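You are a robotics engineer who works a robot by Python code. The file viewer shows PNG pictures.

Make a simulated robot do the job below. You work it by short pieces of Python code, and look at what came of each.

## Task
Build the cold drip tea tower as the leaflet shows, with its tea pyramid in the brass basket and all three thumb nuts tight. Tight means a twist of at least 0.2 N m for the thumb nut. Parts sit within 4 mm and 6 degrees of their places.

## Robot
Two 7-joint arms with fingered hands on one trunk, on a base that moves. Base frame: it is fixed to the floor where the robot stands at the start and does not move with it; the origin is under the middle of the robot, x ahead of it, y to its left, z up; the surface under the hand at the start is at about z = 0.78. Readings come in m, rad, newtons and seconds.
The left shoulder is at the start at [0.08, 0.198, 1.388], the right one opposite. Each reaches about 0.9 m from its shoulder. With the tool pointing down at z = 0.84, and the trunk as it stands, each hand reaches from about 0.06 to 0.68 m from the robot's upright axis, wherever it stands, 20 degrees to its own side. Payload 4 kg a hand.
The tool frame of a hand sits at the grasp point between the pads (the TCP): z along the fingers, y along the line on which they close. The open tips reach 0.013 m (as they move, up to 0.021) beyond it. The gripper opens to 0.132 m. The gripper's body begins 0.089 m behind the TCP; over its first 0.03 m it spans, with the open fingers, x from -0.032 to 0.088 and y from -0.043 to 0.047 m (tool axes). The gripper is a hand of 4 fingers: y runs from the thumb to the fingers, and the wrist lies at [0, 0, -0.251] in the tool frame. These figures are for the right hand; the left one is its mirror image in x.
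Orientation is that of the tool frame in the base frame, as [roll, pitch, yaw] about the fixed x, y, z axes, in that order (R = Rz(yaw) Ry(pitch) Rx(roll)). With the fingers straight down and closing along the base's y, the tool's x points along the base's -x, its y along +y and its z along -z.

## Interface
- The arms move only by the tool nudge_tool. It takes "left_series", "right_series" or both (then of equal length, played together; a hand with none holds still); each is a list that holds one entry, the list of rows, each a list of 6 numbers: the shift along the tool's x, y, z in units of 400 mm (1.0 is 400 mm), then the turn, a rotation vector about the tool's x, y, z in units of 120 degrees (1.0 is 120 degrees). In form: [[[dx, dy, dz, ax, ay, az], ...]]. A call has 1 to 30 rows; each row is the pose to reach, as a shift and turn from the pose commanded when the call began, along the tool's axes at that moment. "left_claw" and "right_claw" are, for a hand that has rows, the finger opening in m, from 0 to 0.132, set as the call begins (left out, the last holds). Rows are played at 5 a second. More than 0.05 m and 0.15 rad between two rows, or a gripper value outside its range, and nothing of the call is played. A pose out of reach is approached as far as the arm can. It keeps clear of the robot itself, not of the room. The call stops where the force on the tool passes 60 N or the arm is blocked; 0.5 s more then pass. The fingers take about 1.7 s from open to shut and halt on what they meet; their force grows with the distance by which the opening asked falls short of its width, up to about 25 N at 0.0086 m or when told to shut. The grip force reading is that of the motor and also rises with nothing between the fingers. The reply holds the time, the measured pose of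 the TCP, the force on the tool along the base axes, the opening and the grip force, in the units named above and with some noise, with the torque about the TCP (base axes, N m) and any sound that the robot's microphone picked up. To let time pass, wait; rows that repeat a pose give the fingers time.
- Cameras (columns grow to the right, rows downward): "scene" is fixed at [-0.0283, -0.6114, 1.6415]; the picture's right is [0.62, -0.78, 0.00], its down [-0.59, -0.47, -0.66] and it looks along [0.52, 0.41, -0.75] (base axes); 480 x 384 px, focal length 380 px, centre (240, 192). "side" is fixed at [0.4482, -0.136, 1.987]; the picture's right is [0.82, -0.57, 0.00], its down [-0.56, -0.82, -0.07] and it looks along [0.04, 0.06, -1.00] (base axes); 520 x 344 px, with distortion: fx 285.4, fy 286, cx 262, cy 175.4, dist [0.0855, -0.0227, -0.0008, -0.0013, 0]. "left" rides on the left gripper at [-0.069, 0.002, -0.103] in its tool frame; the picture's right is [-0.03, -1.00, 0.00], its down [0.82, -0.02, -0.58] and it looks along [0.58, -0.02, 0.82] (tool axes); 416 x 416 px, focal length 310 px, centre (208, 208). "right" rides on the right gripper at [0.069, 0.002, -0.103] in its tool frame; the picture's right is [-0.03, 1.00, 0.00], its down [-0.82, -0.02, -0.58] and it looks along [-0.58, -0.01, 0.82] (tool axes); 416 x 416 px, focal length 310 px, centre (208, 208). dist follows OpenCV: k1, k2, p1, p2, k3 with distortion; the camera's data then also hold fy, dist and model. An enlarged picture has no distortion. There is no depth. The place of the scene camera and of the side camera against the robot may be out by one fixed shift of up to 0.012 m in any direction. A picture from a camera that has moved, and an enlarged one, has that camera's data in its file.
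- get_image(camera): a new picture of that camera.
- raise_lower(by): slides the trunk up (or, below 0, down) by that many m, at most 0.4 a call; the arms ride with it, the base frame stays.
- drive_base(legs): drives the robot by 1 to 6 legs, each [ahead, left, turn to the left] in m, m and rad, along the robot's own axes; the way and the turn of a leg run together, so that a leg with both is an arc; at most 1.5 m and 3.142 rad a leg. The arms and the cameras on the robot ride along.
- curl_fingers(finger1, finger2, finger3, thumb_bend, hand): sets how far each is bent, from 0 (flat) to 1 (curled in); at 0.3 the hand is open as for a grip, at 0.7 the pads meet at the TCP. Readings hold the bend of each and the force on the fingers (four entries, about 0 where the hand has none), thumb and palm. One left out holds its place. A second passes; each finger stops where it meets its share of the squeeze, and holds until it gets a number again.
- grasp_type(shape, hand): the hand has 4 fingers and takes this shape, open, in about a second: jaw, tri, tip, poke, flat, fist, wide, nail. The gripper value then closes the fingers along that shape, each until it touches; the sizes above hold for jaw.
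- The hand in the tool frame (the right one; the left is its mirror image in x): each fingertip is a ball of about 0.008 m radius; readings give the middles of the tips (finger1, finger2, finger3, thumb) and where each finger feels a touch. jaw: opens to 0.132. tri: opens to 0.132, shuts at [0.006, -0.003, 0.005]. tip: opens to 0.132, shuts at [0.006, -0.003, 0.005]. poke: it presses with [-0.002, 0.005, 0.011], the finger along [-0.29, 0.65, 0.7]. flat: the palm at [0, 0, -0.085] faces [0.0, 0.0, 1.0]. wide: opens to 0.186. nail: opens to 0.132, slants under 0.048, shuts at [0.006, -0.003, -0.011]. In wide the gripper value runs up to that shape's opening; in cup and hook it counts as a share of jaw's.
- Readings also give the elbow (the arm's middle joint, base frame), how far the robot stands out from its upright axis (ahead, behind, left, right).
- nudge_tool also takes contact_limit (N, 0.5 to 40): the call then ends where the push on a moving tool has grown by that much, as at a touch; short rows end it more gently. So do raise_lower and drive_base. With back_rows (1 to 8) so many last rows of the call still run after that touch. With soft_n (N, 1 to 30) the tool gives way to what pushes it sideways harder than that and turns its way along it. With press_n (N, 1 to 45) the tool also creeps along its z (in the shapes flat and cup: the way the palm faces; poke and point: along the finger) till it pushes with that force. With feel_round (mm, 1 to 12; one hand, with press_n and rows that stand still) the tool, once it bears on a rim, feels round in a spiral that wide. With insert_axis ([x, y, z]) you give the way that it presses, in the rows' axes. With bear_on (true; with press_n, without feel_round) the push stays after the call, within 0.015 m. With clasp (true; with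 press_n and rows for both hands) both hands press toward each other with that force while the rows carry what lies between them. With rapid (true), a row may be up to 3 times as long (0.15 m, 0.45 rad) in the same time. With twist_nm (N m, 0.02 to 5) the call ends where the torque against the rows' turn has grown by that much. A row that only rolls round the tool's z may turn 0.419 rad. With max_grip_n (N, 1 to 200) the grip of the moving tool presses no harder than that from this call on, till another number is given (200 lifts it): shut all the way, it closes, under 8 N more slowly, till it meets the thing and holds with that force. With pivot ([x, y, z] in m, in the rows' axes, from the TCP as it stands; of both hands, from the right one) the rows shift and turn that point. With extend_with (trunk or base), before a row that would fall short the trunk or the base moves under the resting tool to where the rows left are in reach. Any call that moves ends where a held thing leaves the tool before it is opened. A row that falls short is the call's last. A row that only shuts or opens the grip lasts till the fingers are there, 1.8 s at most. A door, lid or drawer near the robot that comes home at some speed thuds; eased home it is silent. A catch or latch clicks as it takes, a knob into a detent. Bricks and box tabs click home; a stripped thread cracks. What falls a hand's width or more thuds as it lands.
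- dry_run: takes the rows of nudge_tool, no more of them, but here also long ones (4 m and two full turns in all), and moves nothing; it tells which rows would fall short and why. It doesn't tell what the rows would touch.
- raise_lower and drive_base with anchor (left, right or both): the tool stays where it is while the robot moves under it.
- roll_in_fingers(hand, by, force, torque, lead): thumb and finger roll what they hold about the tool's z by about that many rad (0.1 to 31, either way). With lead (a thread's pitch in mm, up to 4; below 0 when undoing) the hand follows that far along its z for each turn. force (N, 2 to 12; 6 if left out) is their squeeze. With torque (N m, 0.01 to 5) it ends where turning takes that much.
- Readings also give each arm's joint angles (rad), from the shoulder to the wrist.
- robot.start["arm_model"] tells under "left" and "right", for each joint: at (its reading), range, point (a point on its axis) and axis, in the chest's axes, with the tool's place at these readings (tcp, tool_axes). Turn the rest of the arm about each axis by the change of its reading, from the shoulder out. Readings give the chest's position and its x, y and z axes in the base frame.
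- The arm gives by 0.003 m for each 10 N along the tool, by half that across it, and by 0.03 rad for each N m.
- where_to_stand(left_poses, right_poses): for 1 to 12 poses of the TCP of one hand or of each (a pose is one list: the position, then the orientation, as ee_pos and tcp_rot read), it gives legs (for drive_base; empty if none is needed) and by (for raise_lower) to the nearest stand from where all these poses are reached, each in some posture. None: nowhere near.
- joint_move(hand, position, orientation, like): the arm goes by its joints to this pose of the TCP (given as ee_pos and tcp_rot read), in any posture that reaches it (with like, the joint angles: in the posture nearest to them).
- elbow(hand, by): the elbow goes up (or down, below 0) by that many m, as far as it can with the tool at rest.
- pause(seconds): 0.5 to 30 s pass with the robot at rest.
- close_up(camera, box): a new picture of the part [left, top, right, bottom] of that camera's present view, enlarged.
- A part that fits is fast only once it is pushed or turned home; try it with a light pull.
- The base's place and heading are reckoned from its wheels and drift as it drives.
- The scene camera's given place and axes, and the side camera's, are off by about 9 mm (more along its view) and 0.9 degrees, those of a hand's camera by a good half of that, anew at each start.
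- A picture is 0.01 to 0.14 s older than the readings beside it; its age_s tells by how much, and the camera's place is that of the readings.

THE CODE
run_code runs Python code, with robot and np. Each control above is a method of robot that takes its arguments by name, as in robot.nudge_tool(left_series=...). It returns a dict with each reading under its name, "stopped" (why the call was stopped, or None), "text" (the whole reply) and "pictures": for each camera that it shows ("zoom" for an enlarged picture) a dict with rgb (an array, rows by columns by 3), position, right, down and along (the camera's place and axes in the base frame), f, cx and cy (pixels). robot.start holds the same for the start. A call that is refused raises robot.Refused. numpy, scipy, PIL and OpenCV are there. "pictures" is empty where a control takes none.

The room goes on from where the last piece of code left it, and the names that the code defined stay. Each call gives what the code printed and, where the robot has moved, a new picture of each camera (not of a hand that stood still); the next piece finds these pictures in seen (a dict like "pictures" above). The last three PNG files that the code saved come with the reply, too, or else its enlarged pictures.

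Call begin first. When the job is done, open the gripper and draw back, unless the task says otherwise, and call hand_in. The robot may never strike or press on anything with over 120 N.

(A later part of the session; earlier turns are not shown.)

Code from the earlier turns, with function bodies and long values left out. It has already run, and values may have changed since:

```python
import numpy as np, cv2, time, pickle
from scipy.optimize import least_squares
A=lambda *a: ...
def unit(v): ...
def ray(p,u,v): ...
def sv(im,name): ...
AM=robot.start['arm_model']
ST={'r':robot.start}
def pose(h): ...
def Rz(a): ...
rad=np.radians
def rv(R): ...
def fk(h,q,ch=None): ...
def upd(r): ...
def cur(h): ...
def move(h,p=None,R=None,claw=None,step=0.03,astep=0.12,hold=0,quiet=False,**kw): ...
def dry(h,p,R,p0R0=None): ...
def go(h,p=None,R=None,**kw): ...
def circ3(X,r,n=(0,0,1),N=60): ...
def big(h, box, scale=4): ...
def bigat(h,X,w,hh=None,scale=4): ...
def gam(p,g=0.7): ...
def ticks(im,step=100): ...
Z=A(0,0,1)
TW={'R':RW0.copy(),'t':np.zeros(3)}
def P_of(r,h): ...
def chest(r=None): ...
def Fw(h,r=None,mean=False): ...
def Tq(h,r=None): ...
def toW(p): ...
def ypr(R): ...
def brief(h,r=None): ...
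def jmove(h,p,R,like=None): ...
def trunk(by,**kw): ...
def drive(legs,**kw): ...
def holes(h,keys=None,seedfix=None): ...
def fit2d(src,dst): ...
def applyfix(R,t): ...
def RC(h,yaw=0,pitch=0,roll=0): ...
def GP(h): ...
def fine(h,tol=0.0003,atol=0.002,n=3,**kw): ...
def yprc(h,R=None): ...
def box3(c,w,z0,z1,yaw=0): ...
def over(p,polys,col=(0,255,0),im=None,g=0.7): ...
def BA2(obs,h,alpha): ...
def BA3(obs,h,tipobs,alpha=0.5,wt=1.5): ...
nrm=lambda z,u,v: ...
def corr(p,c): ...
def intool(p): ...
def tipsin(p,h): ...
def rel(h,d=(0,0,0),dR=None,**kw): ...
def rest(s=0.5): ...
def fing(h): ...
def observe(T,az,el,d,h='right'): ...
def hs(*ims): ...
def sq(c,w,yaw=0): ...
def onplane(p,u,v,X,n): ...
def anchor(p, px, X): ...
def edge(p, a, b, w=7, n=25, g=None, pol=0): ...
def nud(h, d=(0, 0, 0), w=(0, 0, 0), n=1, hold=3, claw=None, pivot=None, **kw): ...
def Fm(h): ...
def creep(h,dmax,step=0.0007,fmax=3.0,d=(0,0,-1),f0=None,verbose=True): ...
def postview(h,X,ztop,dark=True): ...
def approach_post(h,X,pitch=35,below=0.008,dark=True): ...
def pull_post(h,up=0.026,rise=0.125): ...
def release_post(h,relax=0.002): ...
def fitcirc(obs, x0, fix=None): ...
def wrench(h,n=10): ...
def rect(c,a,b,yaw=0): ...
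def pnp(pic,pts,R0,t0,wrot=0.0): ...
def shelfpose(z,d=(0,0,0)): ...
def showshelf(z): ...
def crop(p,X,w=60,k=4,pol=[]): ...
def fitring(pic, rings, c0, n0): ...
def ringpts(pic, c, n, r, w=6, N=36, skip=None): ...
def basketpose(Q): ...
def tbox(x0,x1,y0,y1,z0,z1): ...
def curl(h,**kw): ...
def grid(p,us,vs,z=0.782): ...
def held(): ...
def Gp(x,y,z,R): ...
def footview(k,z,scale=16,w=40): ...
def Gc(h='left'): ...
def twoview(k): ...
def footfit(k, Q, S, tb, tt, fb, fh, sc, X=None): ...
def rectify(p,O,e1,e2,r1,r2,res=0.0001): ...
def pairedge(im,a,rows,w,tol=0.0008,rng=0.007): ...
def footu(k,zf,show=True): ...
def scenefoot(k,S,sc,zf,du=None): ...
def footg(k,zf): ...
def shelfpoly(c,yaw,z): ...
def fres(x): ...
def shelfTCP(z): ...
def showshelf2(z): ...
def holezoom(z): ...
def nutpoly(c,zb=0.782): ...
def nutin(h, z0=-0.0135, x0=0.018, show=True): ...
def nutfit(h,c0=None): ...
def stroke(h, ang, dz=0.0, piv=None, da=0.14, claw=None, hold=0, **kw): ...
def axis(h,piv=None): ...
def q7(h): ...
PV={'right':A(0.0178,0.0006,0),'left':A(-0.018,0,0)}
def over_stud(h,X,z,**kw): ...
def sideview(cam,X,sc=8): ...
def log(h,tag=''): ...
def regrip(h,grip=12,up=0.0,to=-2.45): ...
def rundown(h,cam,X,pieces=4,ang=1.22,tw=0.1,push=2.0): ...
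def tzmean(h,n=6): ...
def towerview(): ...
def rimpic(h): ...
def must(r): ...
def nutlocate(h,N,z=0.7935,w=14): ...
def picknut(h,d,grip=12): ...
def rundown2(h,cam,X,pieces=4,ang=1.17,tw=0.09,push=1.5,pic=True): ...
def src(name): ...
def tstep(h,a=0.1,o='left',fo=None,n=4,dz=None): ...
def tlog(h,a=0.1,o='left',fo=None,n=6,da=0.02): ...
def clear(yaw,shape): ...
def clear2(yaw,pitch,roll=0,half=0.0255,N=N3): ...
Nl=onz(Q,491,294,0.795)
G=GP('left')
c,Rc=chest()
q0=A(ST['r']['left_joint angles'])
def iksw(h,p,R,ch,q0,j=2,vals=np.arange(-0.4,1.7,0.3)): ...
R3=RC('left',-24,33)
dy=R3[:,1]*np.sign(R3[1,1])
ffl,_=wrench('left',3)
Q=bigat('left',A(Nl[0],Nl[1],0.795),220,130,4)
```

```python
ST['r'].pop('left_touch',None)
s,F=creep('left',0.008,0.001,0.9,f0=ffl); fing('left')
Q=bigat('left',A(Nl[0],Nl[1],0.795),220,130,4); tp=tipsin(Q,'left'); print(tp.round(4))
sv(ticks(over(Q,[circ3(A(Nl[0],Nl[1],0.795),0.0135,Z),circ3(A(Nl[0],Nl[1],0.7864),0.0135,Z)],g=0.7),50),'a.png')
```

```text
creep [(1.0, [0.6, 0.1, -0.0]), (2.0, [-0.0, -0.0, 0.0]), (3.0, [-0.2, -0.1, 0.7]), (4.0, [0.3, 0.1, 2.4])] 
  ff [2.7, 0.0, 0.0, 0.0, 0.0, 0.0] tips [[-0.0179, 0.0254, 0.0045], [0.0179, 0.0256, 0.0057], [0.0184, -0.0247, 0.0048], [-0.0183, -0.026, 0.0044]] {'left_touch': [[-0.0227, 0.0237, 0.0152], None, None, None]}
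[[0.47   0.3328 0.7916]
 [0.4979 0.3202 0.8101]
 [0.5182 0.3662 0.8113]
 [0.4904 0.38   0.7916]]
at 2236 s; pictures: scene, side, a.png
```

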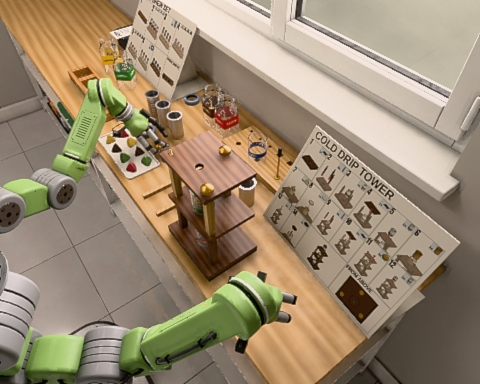

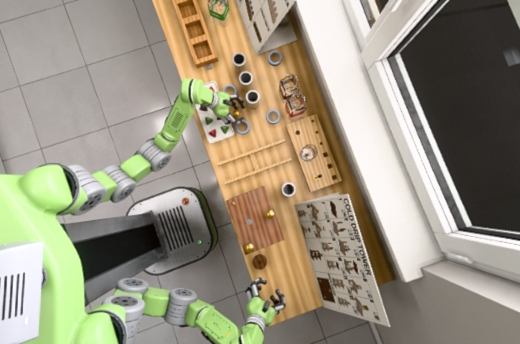

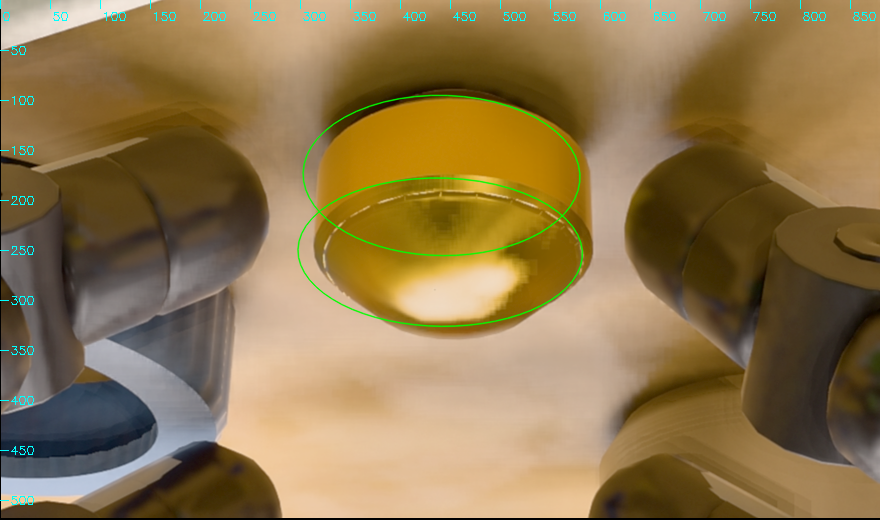

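```python
nud('left',dy*0.0004+A(0,0,0.0017))
r=move('left',claw=0.0,hold=7,max_grip_n=12); fing('left'); assert r['left_finger forces'][0]>6
Q0=intool(big('left',[150,95,270,190],6))
must(rel('left',[-0.004,0,0.03],step=0.006)); fing('left')
Q1=intool(big('left',[150,95,270,190],6))
sv(hs(ticks(gam(Q0,0.7),50),ticks(gam(Q1,0.7),50)),'a.png')
```

```text
L p [0.4913 0.3508 0.8041] ypr [155.97 -33.06  -0.21] F [ 0.7 -0.2  0.3] T [ 0.01 -0.04  0.02] w 0.0148 gf 12.2 
  ff [9.6, 0.0, 0.1, 0.0, 9.7, 0.1] tips [[-0.0176, 0.0174, 0.0039], [0.0188, 0.0037, 0.0041], [0.0173, -0.0066, 0.0036], [-0.0183, -0.017, 0.0047]] {'left_touch': [[-0.0183, 0.0124, 0.0044], None, None, [-0.0177, -0.0118, 0.0037]]}
L p [0.4883 0.3522 0.8352] ypr [156.03 -33.06  -0.21] F [-0.1 -0.1 -1.1] T [-0.    0.01  0.01] w 0.0148 gf 11.9 
  ff [9.7, 0.0, 0.0, 0.1, 9.8, 0.0] tips [[-0.0176, 0.0174, 0.0039], [0.0188, 0.0037, 0.0041], [0.0173, -0.0066, 0.0036], [-0.0183, -0.017, 0.0047]] {'left_touch': [[-0.0183, 0.013, 0.0038], None, None, [-0.0186, -0.0117, 0.0035]]}
at 2240 s; pictures: scene, left, side, a.png
```

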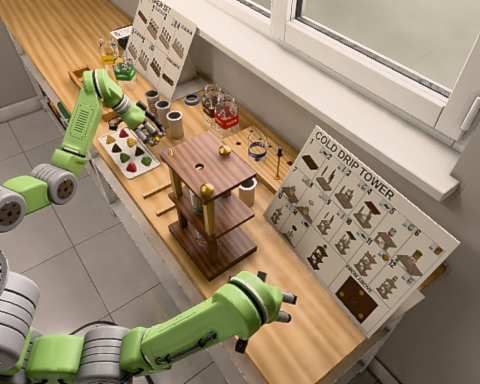

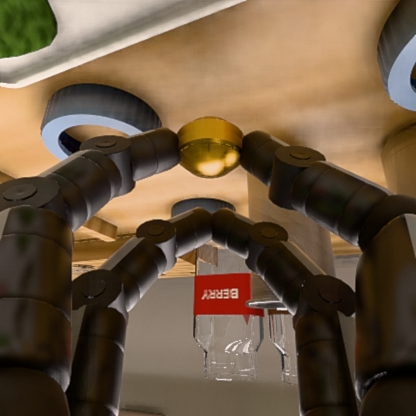

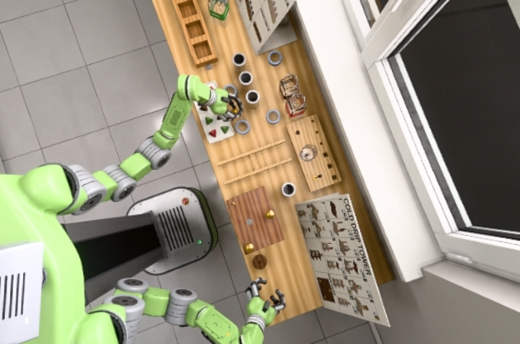

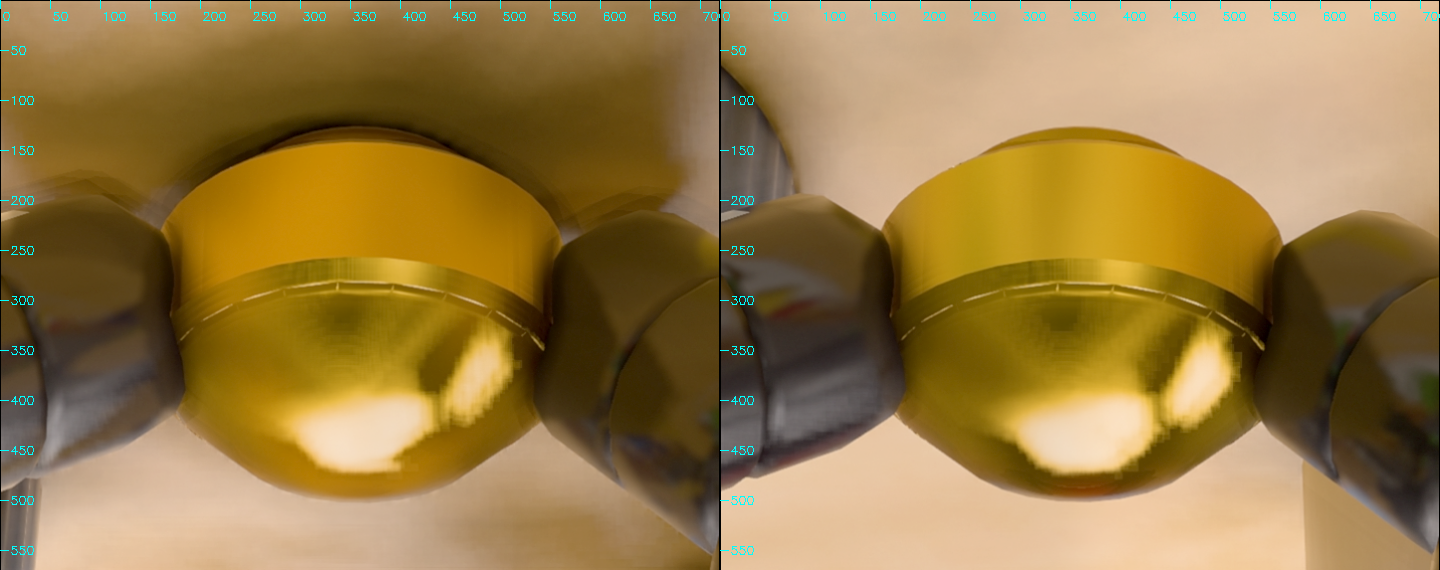

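```python
Rg=pose('left')[1]; NAX=Rg.T@Z; print(NAX, yprc('left',Rg))
must(rel('left',[-0.02,0,0.04],step=0.015))
must(trunk(0.28)); brief('left'); brief('right'); fing('left')
FL=A(0.3715,-0.0015); GN=A(-0.018,0.0003,0.004)
for y in (-25,-40,-55,-70,-85):
    R=Rz(rad(y+24))@Rg
    print(y,dry('left',A(*FL,1.12)-R@GN,R)[:110].split('\n')[0])
```

```text
[ 0.5455 -0.003  -0.8381] [-23.97  33.06   0.21]
L p [0.4678 0.3515 0.8748] ypr [155.91 -33.23  -0.15] F [ 0.3 -0.5 -0.5] T [-0.03 -0.01  0.05] w 0.0148 gf 11.6 
chest [-0.1129 -0.0061  1.3924] None
L p [0.4688 0.3515 1.1537] ypr [155.97 -33.12  -0.09] F [-1.2 -0.7 -0.5] T [-0.   -0.02 -0.04] w 0.0148 gf 11.9 
R p [ 0.3792 -0.33    1.1797] ypr [34.56 29.85  0.26] F [ 0.4 -0.1 -0.4] T [-0.01 -0.    0.03] w 0.0397 gf 0.0 
  ff [9.6, 0.1, 0.0, 0.0, 9.7, 0.0] tips [[-0.0176, 0.0174, 0.0039], [0.0188, 0.0037, 0.0041], [0.0173, -0.0066, 0.0036], [-0.0183, -0.017, 0.0047]] {'left_touch': [[-0.0183, 0.0138, 0.0043], None, None, [-0.0175, -0.012, 0.0042]]}
-25 every row is in reach
-40 every row is in reach
-55 every row is in reach
-70 every row is in reach
-85 every row is in reach
at 2245 s; pictures: scene, right, left, side
```

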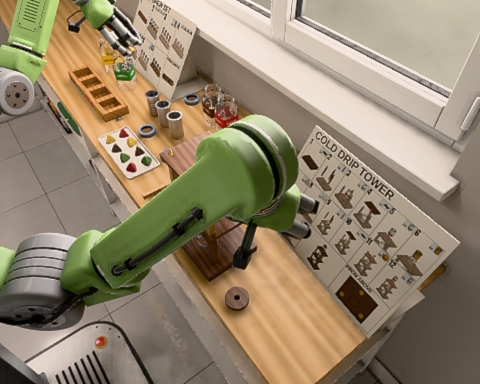

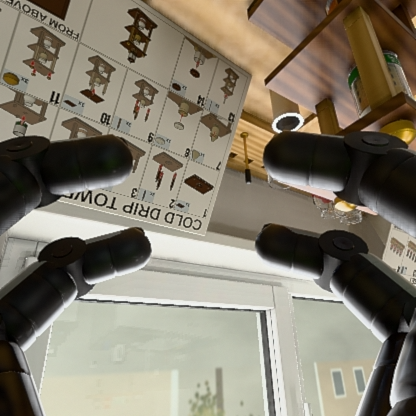

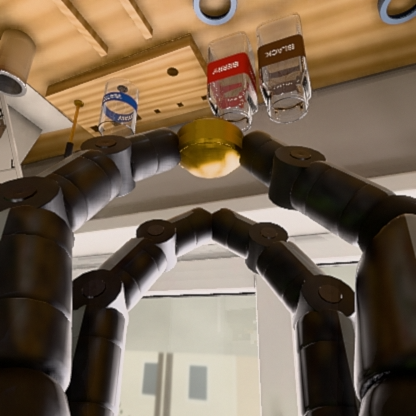

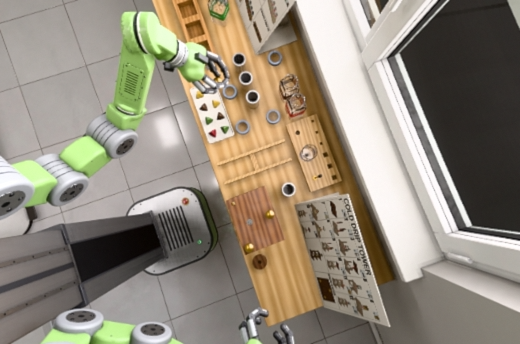

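```python
p,R=observe(A(*FL,1.087),58,9,0.31,'right'); print(p)
go('right',A(0.30,-0.24,1.14),RC('right',50,42),step=0.03)
go('right',p,R,step=0.02)
RL=Rz(rad(-35+24))@Rg
go('left',A(*FL,1.14)-RL@GN+A(0,0.06,0),RL,step=0.03)
go('left',A(*FL,1.086+0.0085+0.012)-RL@GN,RL,step=0.012); fing('left')
def two():
    a=bigat('left',A(*FL,1.092),130,150,5); b=bigat('right',A(*FL,1.092),52,60,12)
    sv(hs(ticks(gam(a,0.7)[::-1,::-1].copy(),50),ticks(gam(b,0.7)[::-1,::-1].copy(),50)),'a.png'); return a,b
a,b=two()
```

```text
[ 0.2724 -0.1558  1.1128]
R p [ 0.301  -0.2398  1.1398] ypr [50.43 42.06 -0.38] F [ 0.7  0.6 -0.8] T [ 0.   -0.01  0.02] w 0.0397 gf 0.0 
R p [ 0.2721 -0.1563  1.1133] ypr [58.28 45.72 -0.03] F [ 0.2  0.7 -0.1] T [ 0.02 -0.    0.02] w 0.0397 gf 0.1 
L p [0.3821 0.0526 1.1529] ypr [145.25 -33.12   0.09] F [ 0.2  0.  -1. ] T [ 0.03  0.02 -0.02] w 0.0148 gf 12.0 
L p [ 0.3807 -0.0075  1.1218] ypr [145.25 -33.12   0.09] F [1.  0.2 0.1] T [ 0.02 -0.    0.04] w 0.0148 gf 11.8 
  ff [9.7, 0.0, 0.0, 0.1, 9.6, 0.0] tips [[-0.0176, 0.0174, 0.0039], [0.0188, 0.0037, 0.0041], [0.0173, -0.0066, 0.0036], [-0.0183, -0.017, 0.0047]] {'left_touch': [[-0.0178, 0.0128, 0.0039], None, None, [-0.0175, -0.0121, 0.0037]]}
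at 2254 s; pictures: scene, right, left, side, a.png
```

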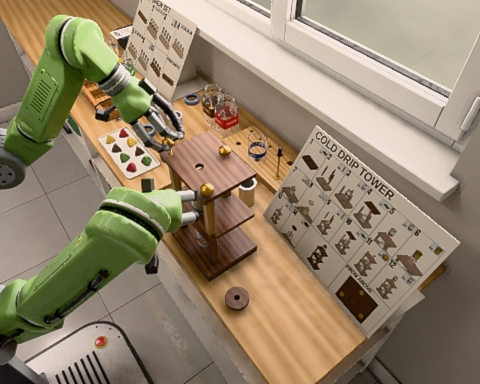

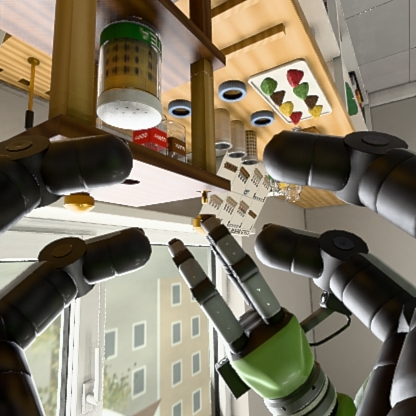

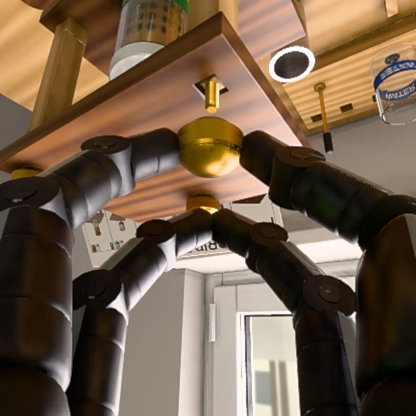

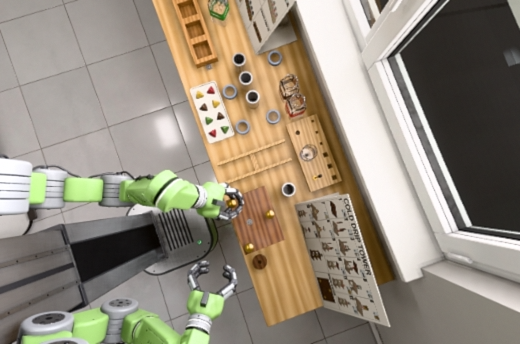

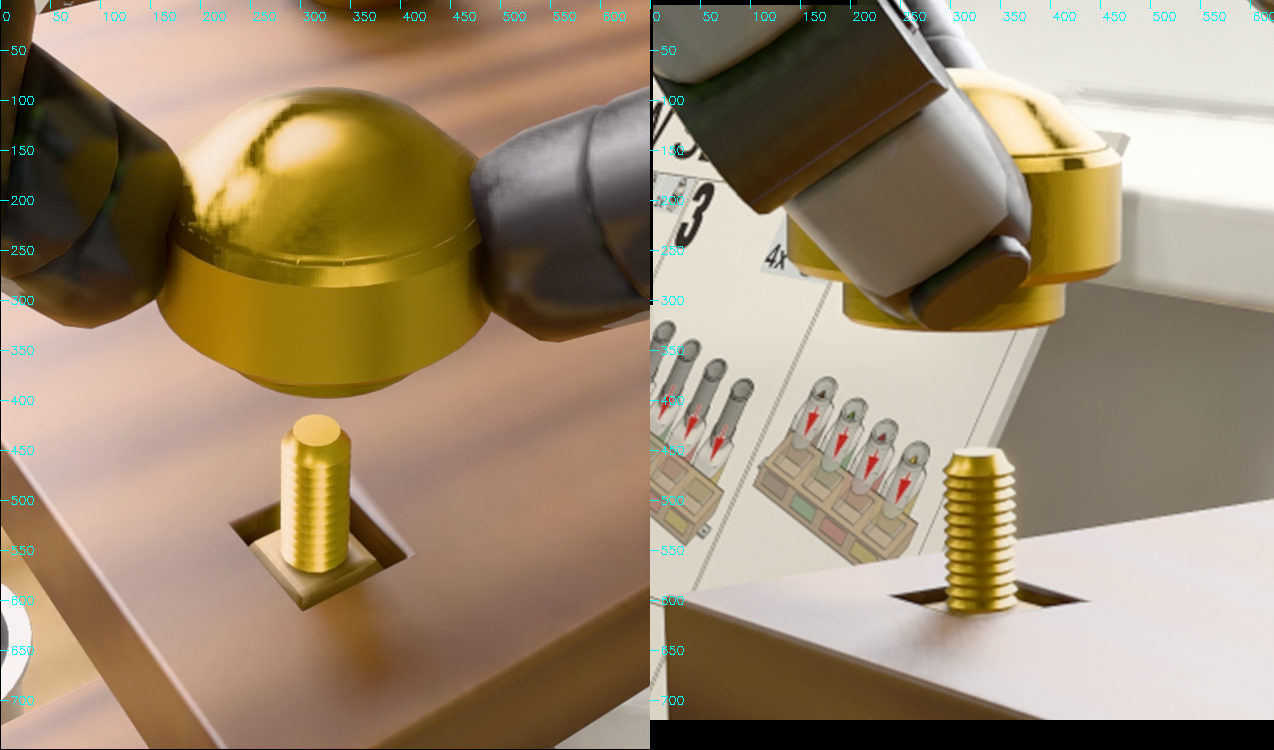

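```python
def unfl(p,x,y): H,W=p['rgb'].shape[:2]; return (W-x,H-y)
def bearing(obs):
    M=[];bb=[]
    for p,px in obs:
        o,d=ray(p,*unfl(p,*px)); n=unit(A(-d[1],d[0])); M.append(n); bb.append(n@o[:2])
    return np.linalg.lstsq(A(M),A(bb),rcond=None)[0]
def zat(p,px,xy):
    o,d=ray(p,*unfl(p,*px)); t=(xy-o[:2])@d[:2]/(d[:2]@d[:2]); return o[2]+t*d[2]
n=bearing([(a,(324,305)),(b,(304.5,318))]); s=bearing([(a,(316,431)),(b,(329,453))]); print(n,s,s-n,'gap',zat(b,(304.5,320),n)-zat(b,(329,453),s))
gap=zat(b,(304.5,320),n)-zat(b,(329,453),s)
nud('left',[*(s-n),-(gap-0.0025)],n=4); a,b=two()
```

```text
[ 0.3712 -0.001 ] [ 0.3729 -0.0016] [ 0.0017 -0.0006] gap 0.011079563493090028
at 2256 s; pictures: scene, left, side, a.png
```

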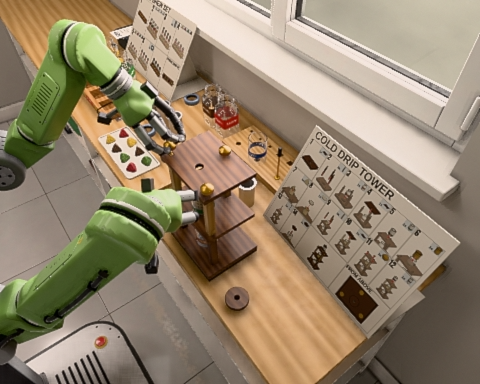

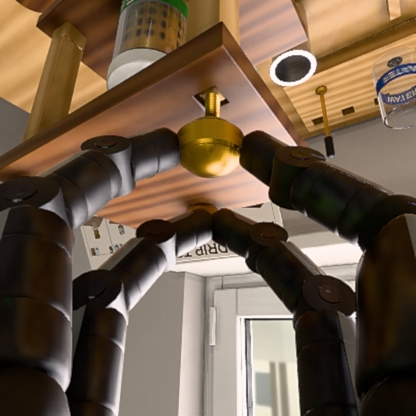

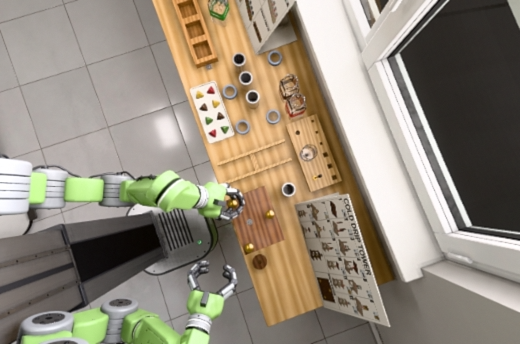

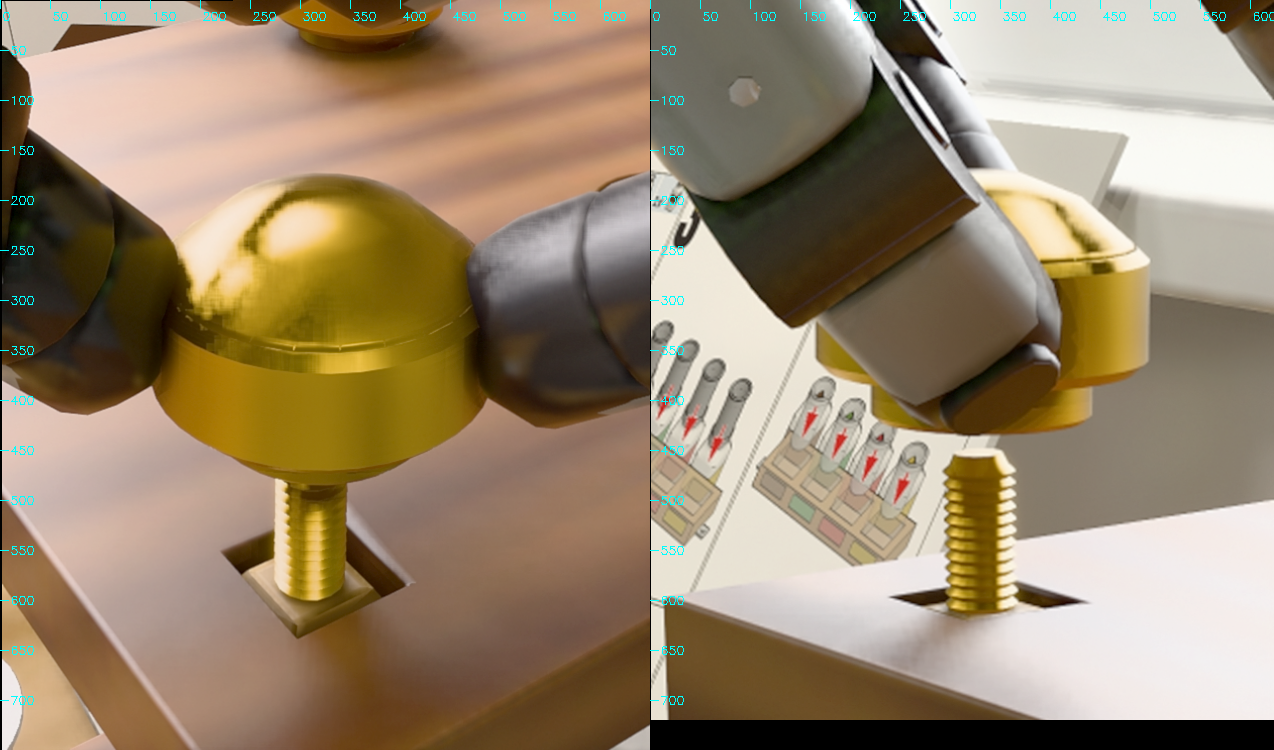

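```python
n=bearing([(a,(319.5,390)),(b,(332,420))]); s=bearing([(a,(311,495)),(b,(330,470))]); print(s-n)
nud('left',[*(s-n),0]); ffl,_=wrench('left',3)
s_,F=creep('left',0.014,0.001,1.0,f0=ffl); a,b=two(); fing('left')
```

```text
[0.0001 0.0006]
creep [(1.0, [0.3, -0.3, -0.0]), (2.0, [0.4, 0.4, -0.3]), (3.0, [0.4, 0.1, 0.3]), (4.0, [0.5, -0.1, -0.3]), (5.0, [0.3, -0.1, -0.2]), (6.0, [-0.0, 0.7, -0.2]), (7.0, [0.0, -0.2, -0.5]), (8.0, [-0.1, 0.0, -0.1]), (9.0, [-0.1, -0.2, -0.1]), (10.0, [0.2, 0.0, -0.1]), (11.0, [-0.4, 0.2, -0.9]), (12.0, [-0.2, 0.5, 1.2])] 
  ff [10.5, 0.0, 0.0, 0.0, 10.4, 0.0] tips [[-0.0177, 0.0186, 0.0049], [0.0188, 0.0037, 0.0041], [0.0173, -0.0066, 0.0036], [-0.0183, -0.017, 0.0047]] {'left_touch': [[-0.0183, 0.0133, 0.004], None, None, [-0.0185, -0.0122, 0.0043]]}
at 2269 s; pictures: scene, left, side, a.png
```

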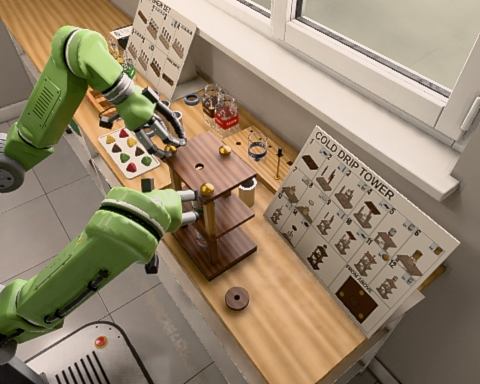

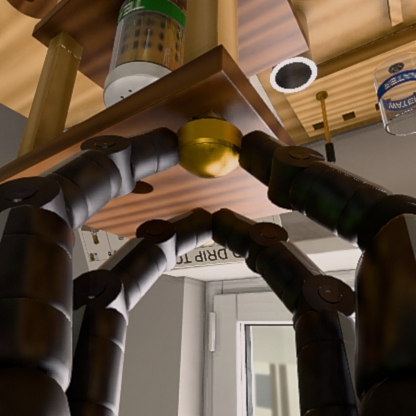

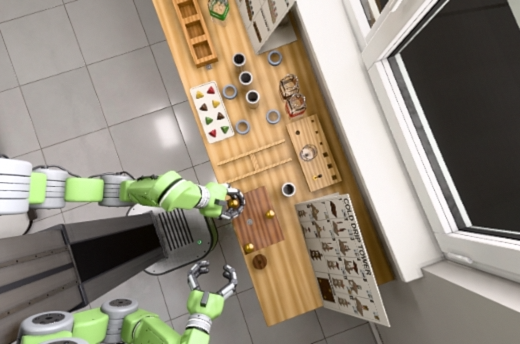

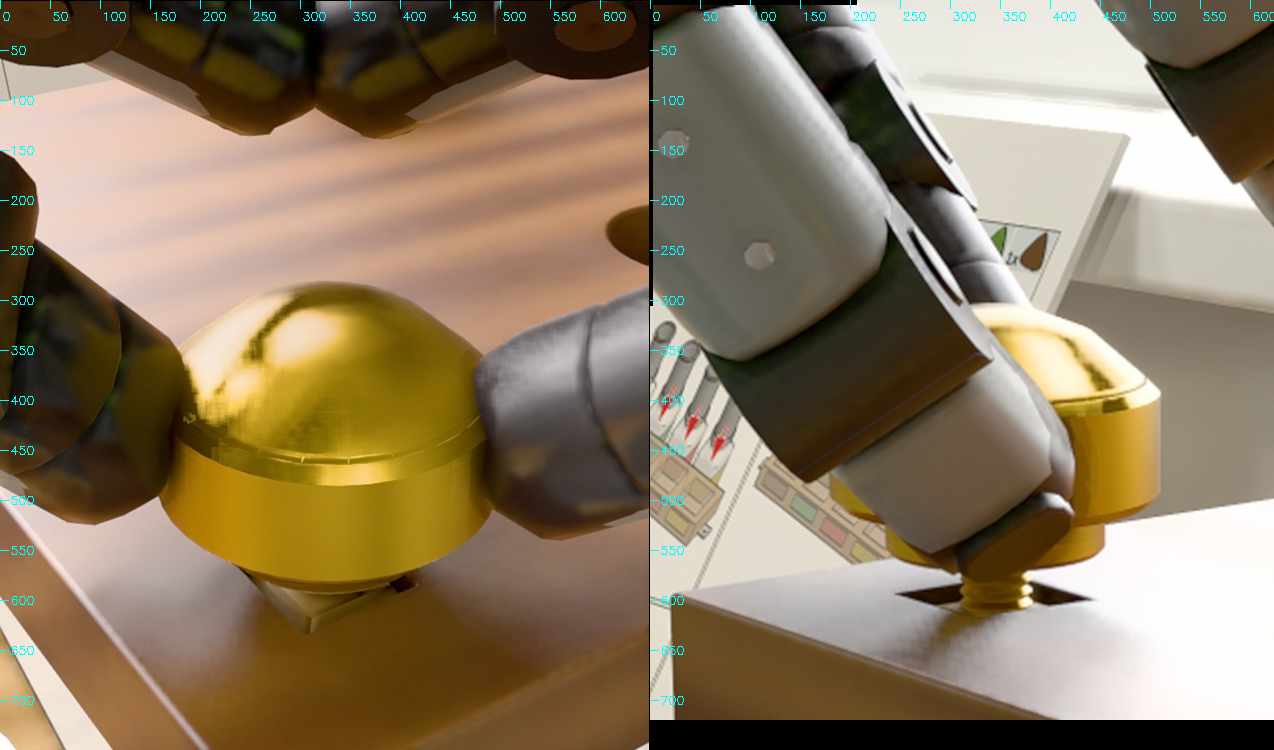

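```python
nud('left',[-0.0005,0.0003,0])
p,R=cur('left'); NP=p+R@GN; print(NP)
for i in range(2):
    r=nud('left',[0,0,-0.0001],w=[0,0,-0.35],n=5,hold=3,pivot=NP); must(r); print((Fm('left')-ffl).round(1),Tq('left').round(2),np.round(ST['r']['left_joint angles'],2))
a,b=two()
```

```text
[ 0.3728 -0.0012  1.0859]
[ 0.9 -0.3  1.7] [-0.01 -0.01  0.02] [-0.27 -0.14  0.9   1.65  2.55  2.48  0.12]
[0.3 0.7 2.7] [ 0.05 -0.02  0.01] [-0.2  -0.09  0.98  1.44  2.61  2.63 -0.31]
at 2273 s; pictures: scene, left, side, a.png
```

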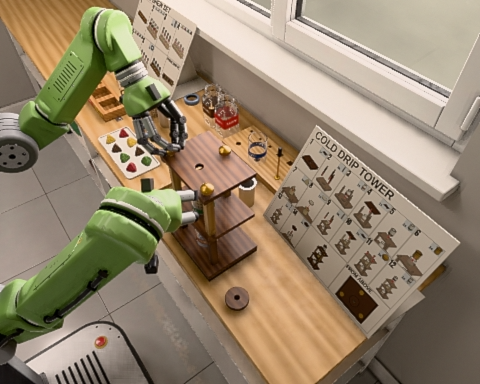

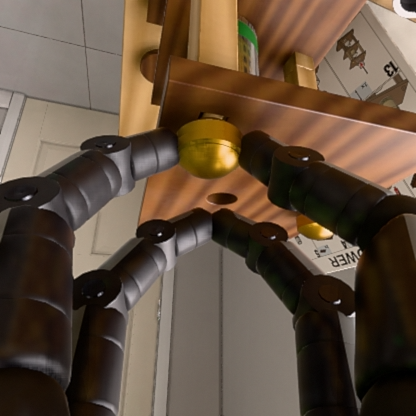

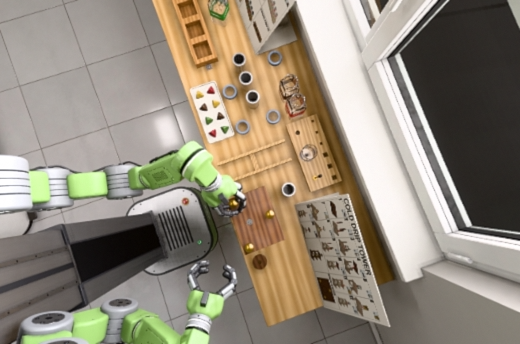

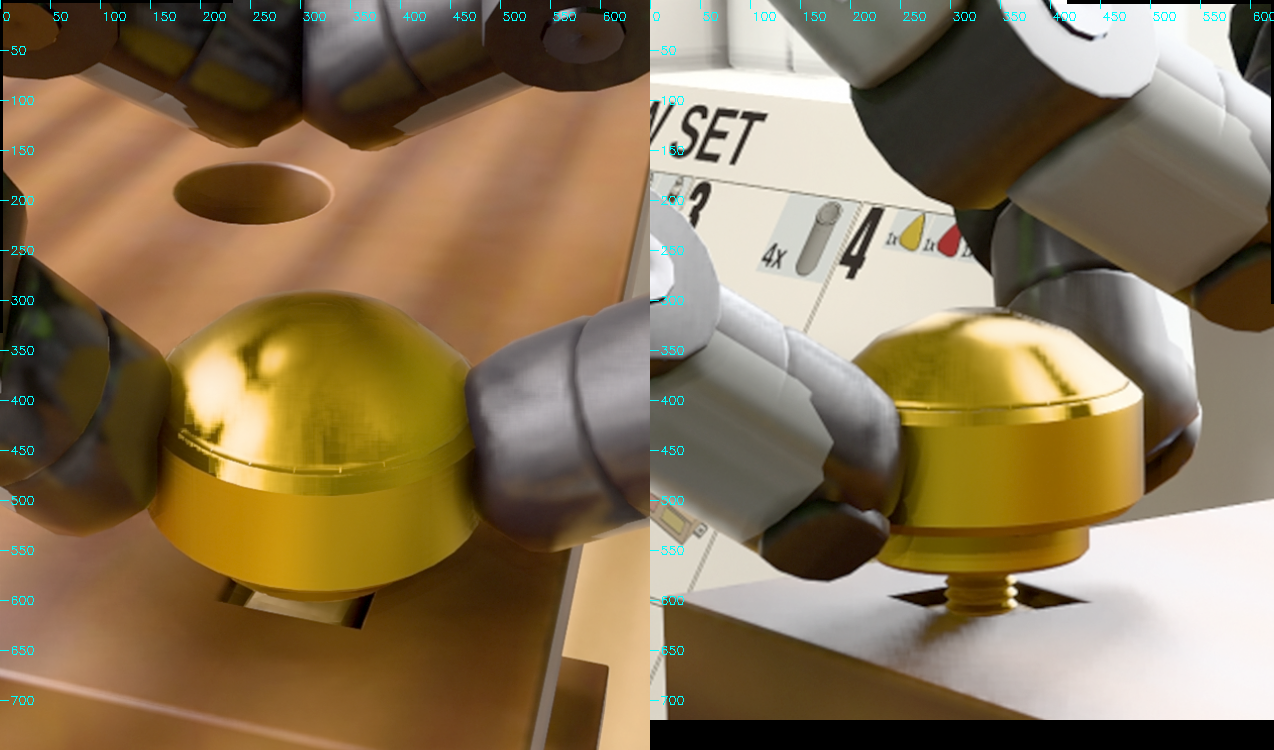

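```python
nud('left',[0,0,0.0006],claw=0.038,hold=6); fing('left')
must(rel('left',[0,0.005,0.035],step=0.008)); assert pose('left')[0][2]>1.125
print(PV)
R=RC('left',-60,0); p=A(*FL,1.115)-R@PV['left']; print(dry('left',p,R)[:150]); print(chest()[0])
```

```text
ff [0.0, 0.1, 0.1, 0.0, 0.0, 0.1] tips [[-0.0174, 0.0269, 0.0053], [0.0171, 0.0274, 0.0052], [0.018, -0.026, 0.0042], [-0.0181, -0.0267, 0.0046]] {'left_touch': [[-0.0197, 0.0126, 0.003], None, None, [-0.0186, -0.0131, 0.004]]}
L p [ 0.3756 -0.0085  1.1354] ypr [105.21 -32.95   0.03] F [-0.1 -0.2  1.3] T [0.03 0.02 0.02] w 0.0394 gf 0.0 
{'right': array([0.0184, 0.0004, 0.    ]), 'left': array([-0.018,  0.   ,  0.   ])}
every row is in reach
left fingertips at the last pose, as now bent (base frame): [[0.333, -0.098, 1.111], [0.343, -0.133, 1.111], [0.394, -0.119, 1.1
[-0.1152 -0.0066  1.3731]
at 2277 s; pictures: scene, left, side
```

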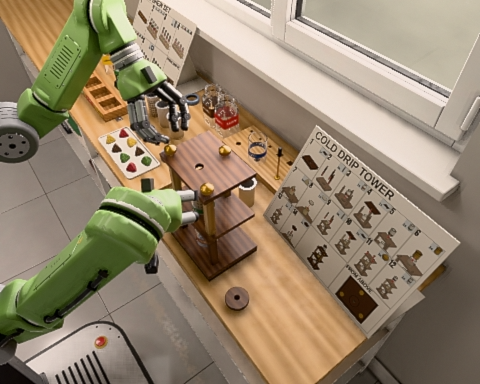

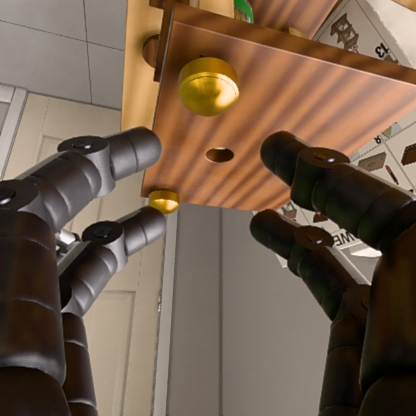

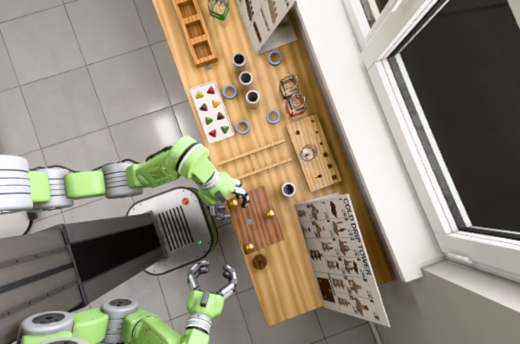

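```python
pr,Rr=cur('right')
must(trunk(1.42-chest()[0][2]))
upd(robot.grasp_type(shape='nail',hand='left')); move('left',claw=0.037,hold=6,quiet=True)
go('right',pr,Rr,step=0.02)
R=RC('left',-60,0); FLs=A(0.3725,-0.0012)
go('left',A(*FLs,1.115)-R@PV['left'],R,step=0.02)
must(rel('left',[0,0,-0.02],step=0.006))
d,im=nutlocate('left',FLs,z=1.0892); print(d); sv(ticks(im,50),'a.png'); print(np.round(ST['r']['left_joint angles'],2)); fing('left')
```

```text
chest [-0.1136 -0.0074  1.4179] None
R p [ 0.2706 -0.1526  1.1144] ypr [58.22 45.66 -0.09] F [-0.1 -0.3  0.7] T [ 0.   -0.01  0.  ] w 0.0397 gf 0.1 
L p [ 0.3797 -0.0172  1.1161] ypr [119.82  -0.11   0.03] F [-0.2 -0.3 -0.6] T [ 0.03 -0.02 -0.03] w 0.0368 gf 0.1 
L p [ 0.3829 -0.0164  1.0958] ypr [119.7   -0.11   0.15] F [-0.5 -0.9  0.1] T [ 0.02  0.   -0.02] w 0.0368 gf 0.0 
nut [ 0.3721 -0.0024  1.0892] pinch [ 0.3734 -0.0023  1.0957] res 0.17 25
[-0.0013 -0.0001 -0.0065]
[-0.47  0.04  1.46  0.52  2.    2.69 -0.16]
  ff [0.0, 0.0, 0.0, 0.0, 0.0, 0.0] tips [[-0.0176, 0.0256, -0.0111], [0.0173, 0.0257, -0.0109], [0.0179, -0.0263, -0.0113], [-0.0181, -0.0271, -0.0102]] {'left_touch': [[-0.0197, 0.0126, 0.003], None, None, [-0.0186, -0.0131, 0.004]]}
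at 2288 s; pictures: scene, right, left, side, a.png
```

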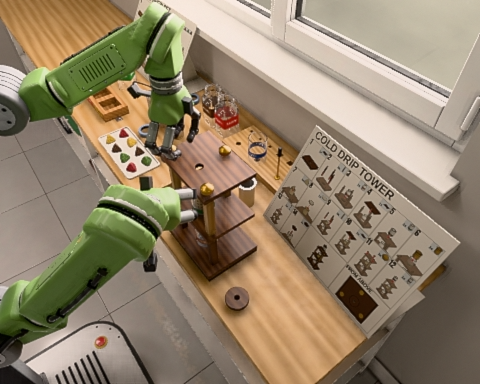

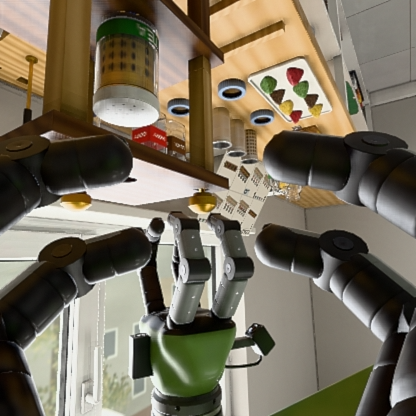

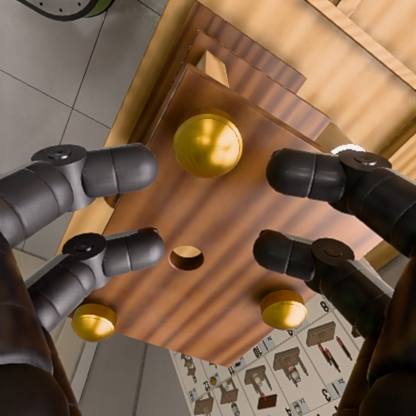

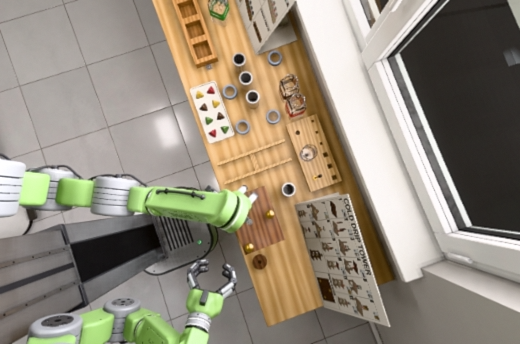

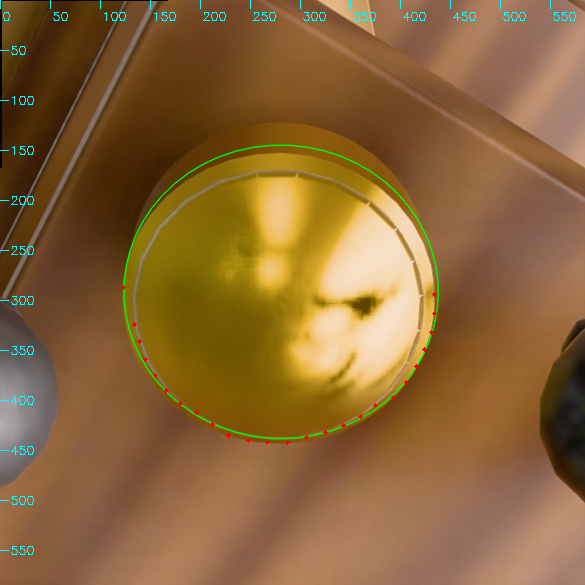

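```python
must(rel('left',[-0.001,-0.0005,-0.012],step=0.004))
must(rel('left',[0,0,-0.0085],step=0.003,contact_limit=2))
def two():
    a=bigat('left',A(*FL,1.086),170,130,4); b=bigat('right',A(*FL,1.086),70,50,10)
    sv(hs(ticks(gam(a,0.7),50),ticks(gam(b,0.7)[::-1,::-1].copy(),50)),'a.png'); return a,b
a,b=two(); print(axis('left',PV['left']))
```

```text
L p [ 0.3804 -0.0187  1.0855] ypr [119.82  -0.23   0.03] F [-0.2  0.1  0.3] T [-0.03 -0.01  0.  ] w 0.0368 gf 0.1 
L p [ 0.3803 -0.0185  1.076 ] ypr [119.82  -0.23   0.15] F [ 0.2  0.  -0.1] T [0.   0.03 0.04] w 0.0368 gf 0.0 
[ 0.3714 -0.0029  1.0759]
at 2290 s; pictures: scene, left, side, a.png
```

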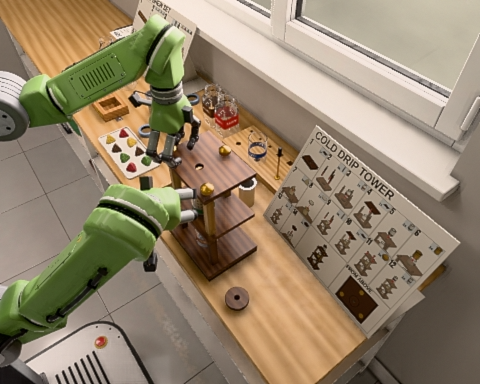

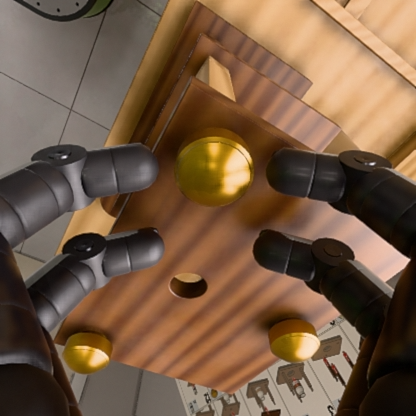

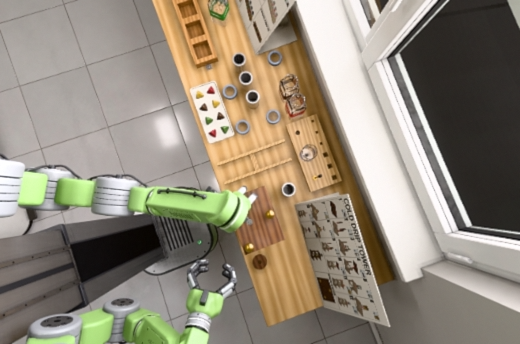

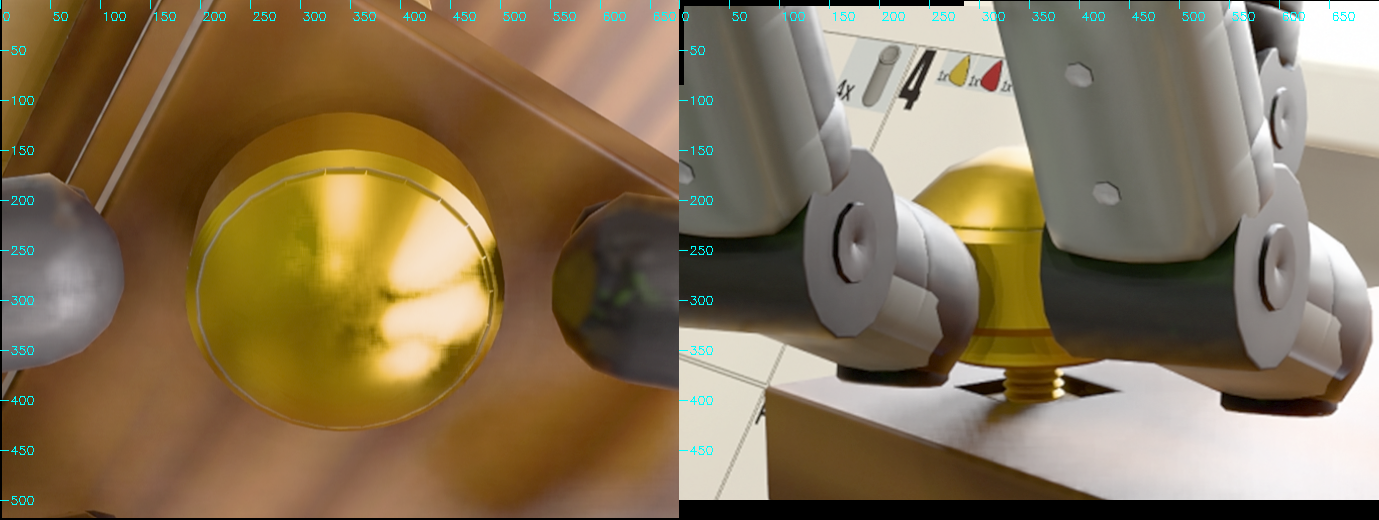

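```python
Rl=cur('left')[1]; nud('left',-Rl[:,1]*0.0005); f0,t0=wrench('left',8); print(f0,t0)
regrip('left',grip=12)
ok=rundown2('left','right',FL); print(ok)
a,b=two()
```

```text
[-0.0319  0.0086  0.0412] [ 0.0018 -0.0021  0.0038]
grip q7 2.30 axis [ 0.3729 -0.0028  1.0746] F [ 0.1 -0.   0.1] Tz 0.02 ff [10.8, 0.0, 0.0, 0.0, 11.4]  []
 q7 1.34 axis [ 0.3737 -0.0018  1.0757] F [-0.3  0.7 -0.4] Tz 0.00 ff [6.6, 0.0, 0.1, 0.1, 7.4]  []
 q7 0.26 axis [ 0.3722 -0.0015  1.0739] F [-0.   0.9  1.1] Tz 0.01 ff [10.6, 0.0, 0.1, 0.0, 11.0]  []
 q7 -0.92 axis [ 0.3726 -0.0025  1.0727] F [1.  0.1 1.7] Tz 0.05 ff [10.8, 0.1, 0.0, 0.0, 11.6]  []
 q7 -2.13 axis [ 0.373  -0.0018  1.0737] F [-0.3 -0.6  1.9] Tz 0.01 ff [11.0, 0.0, 0.0, 0.0, 11.5]  []
True
at 2313 s; pictures: scene, left, side, a.png
```

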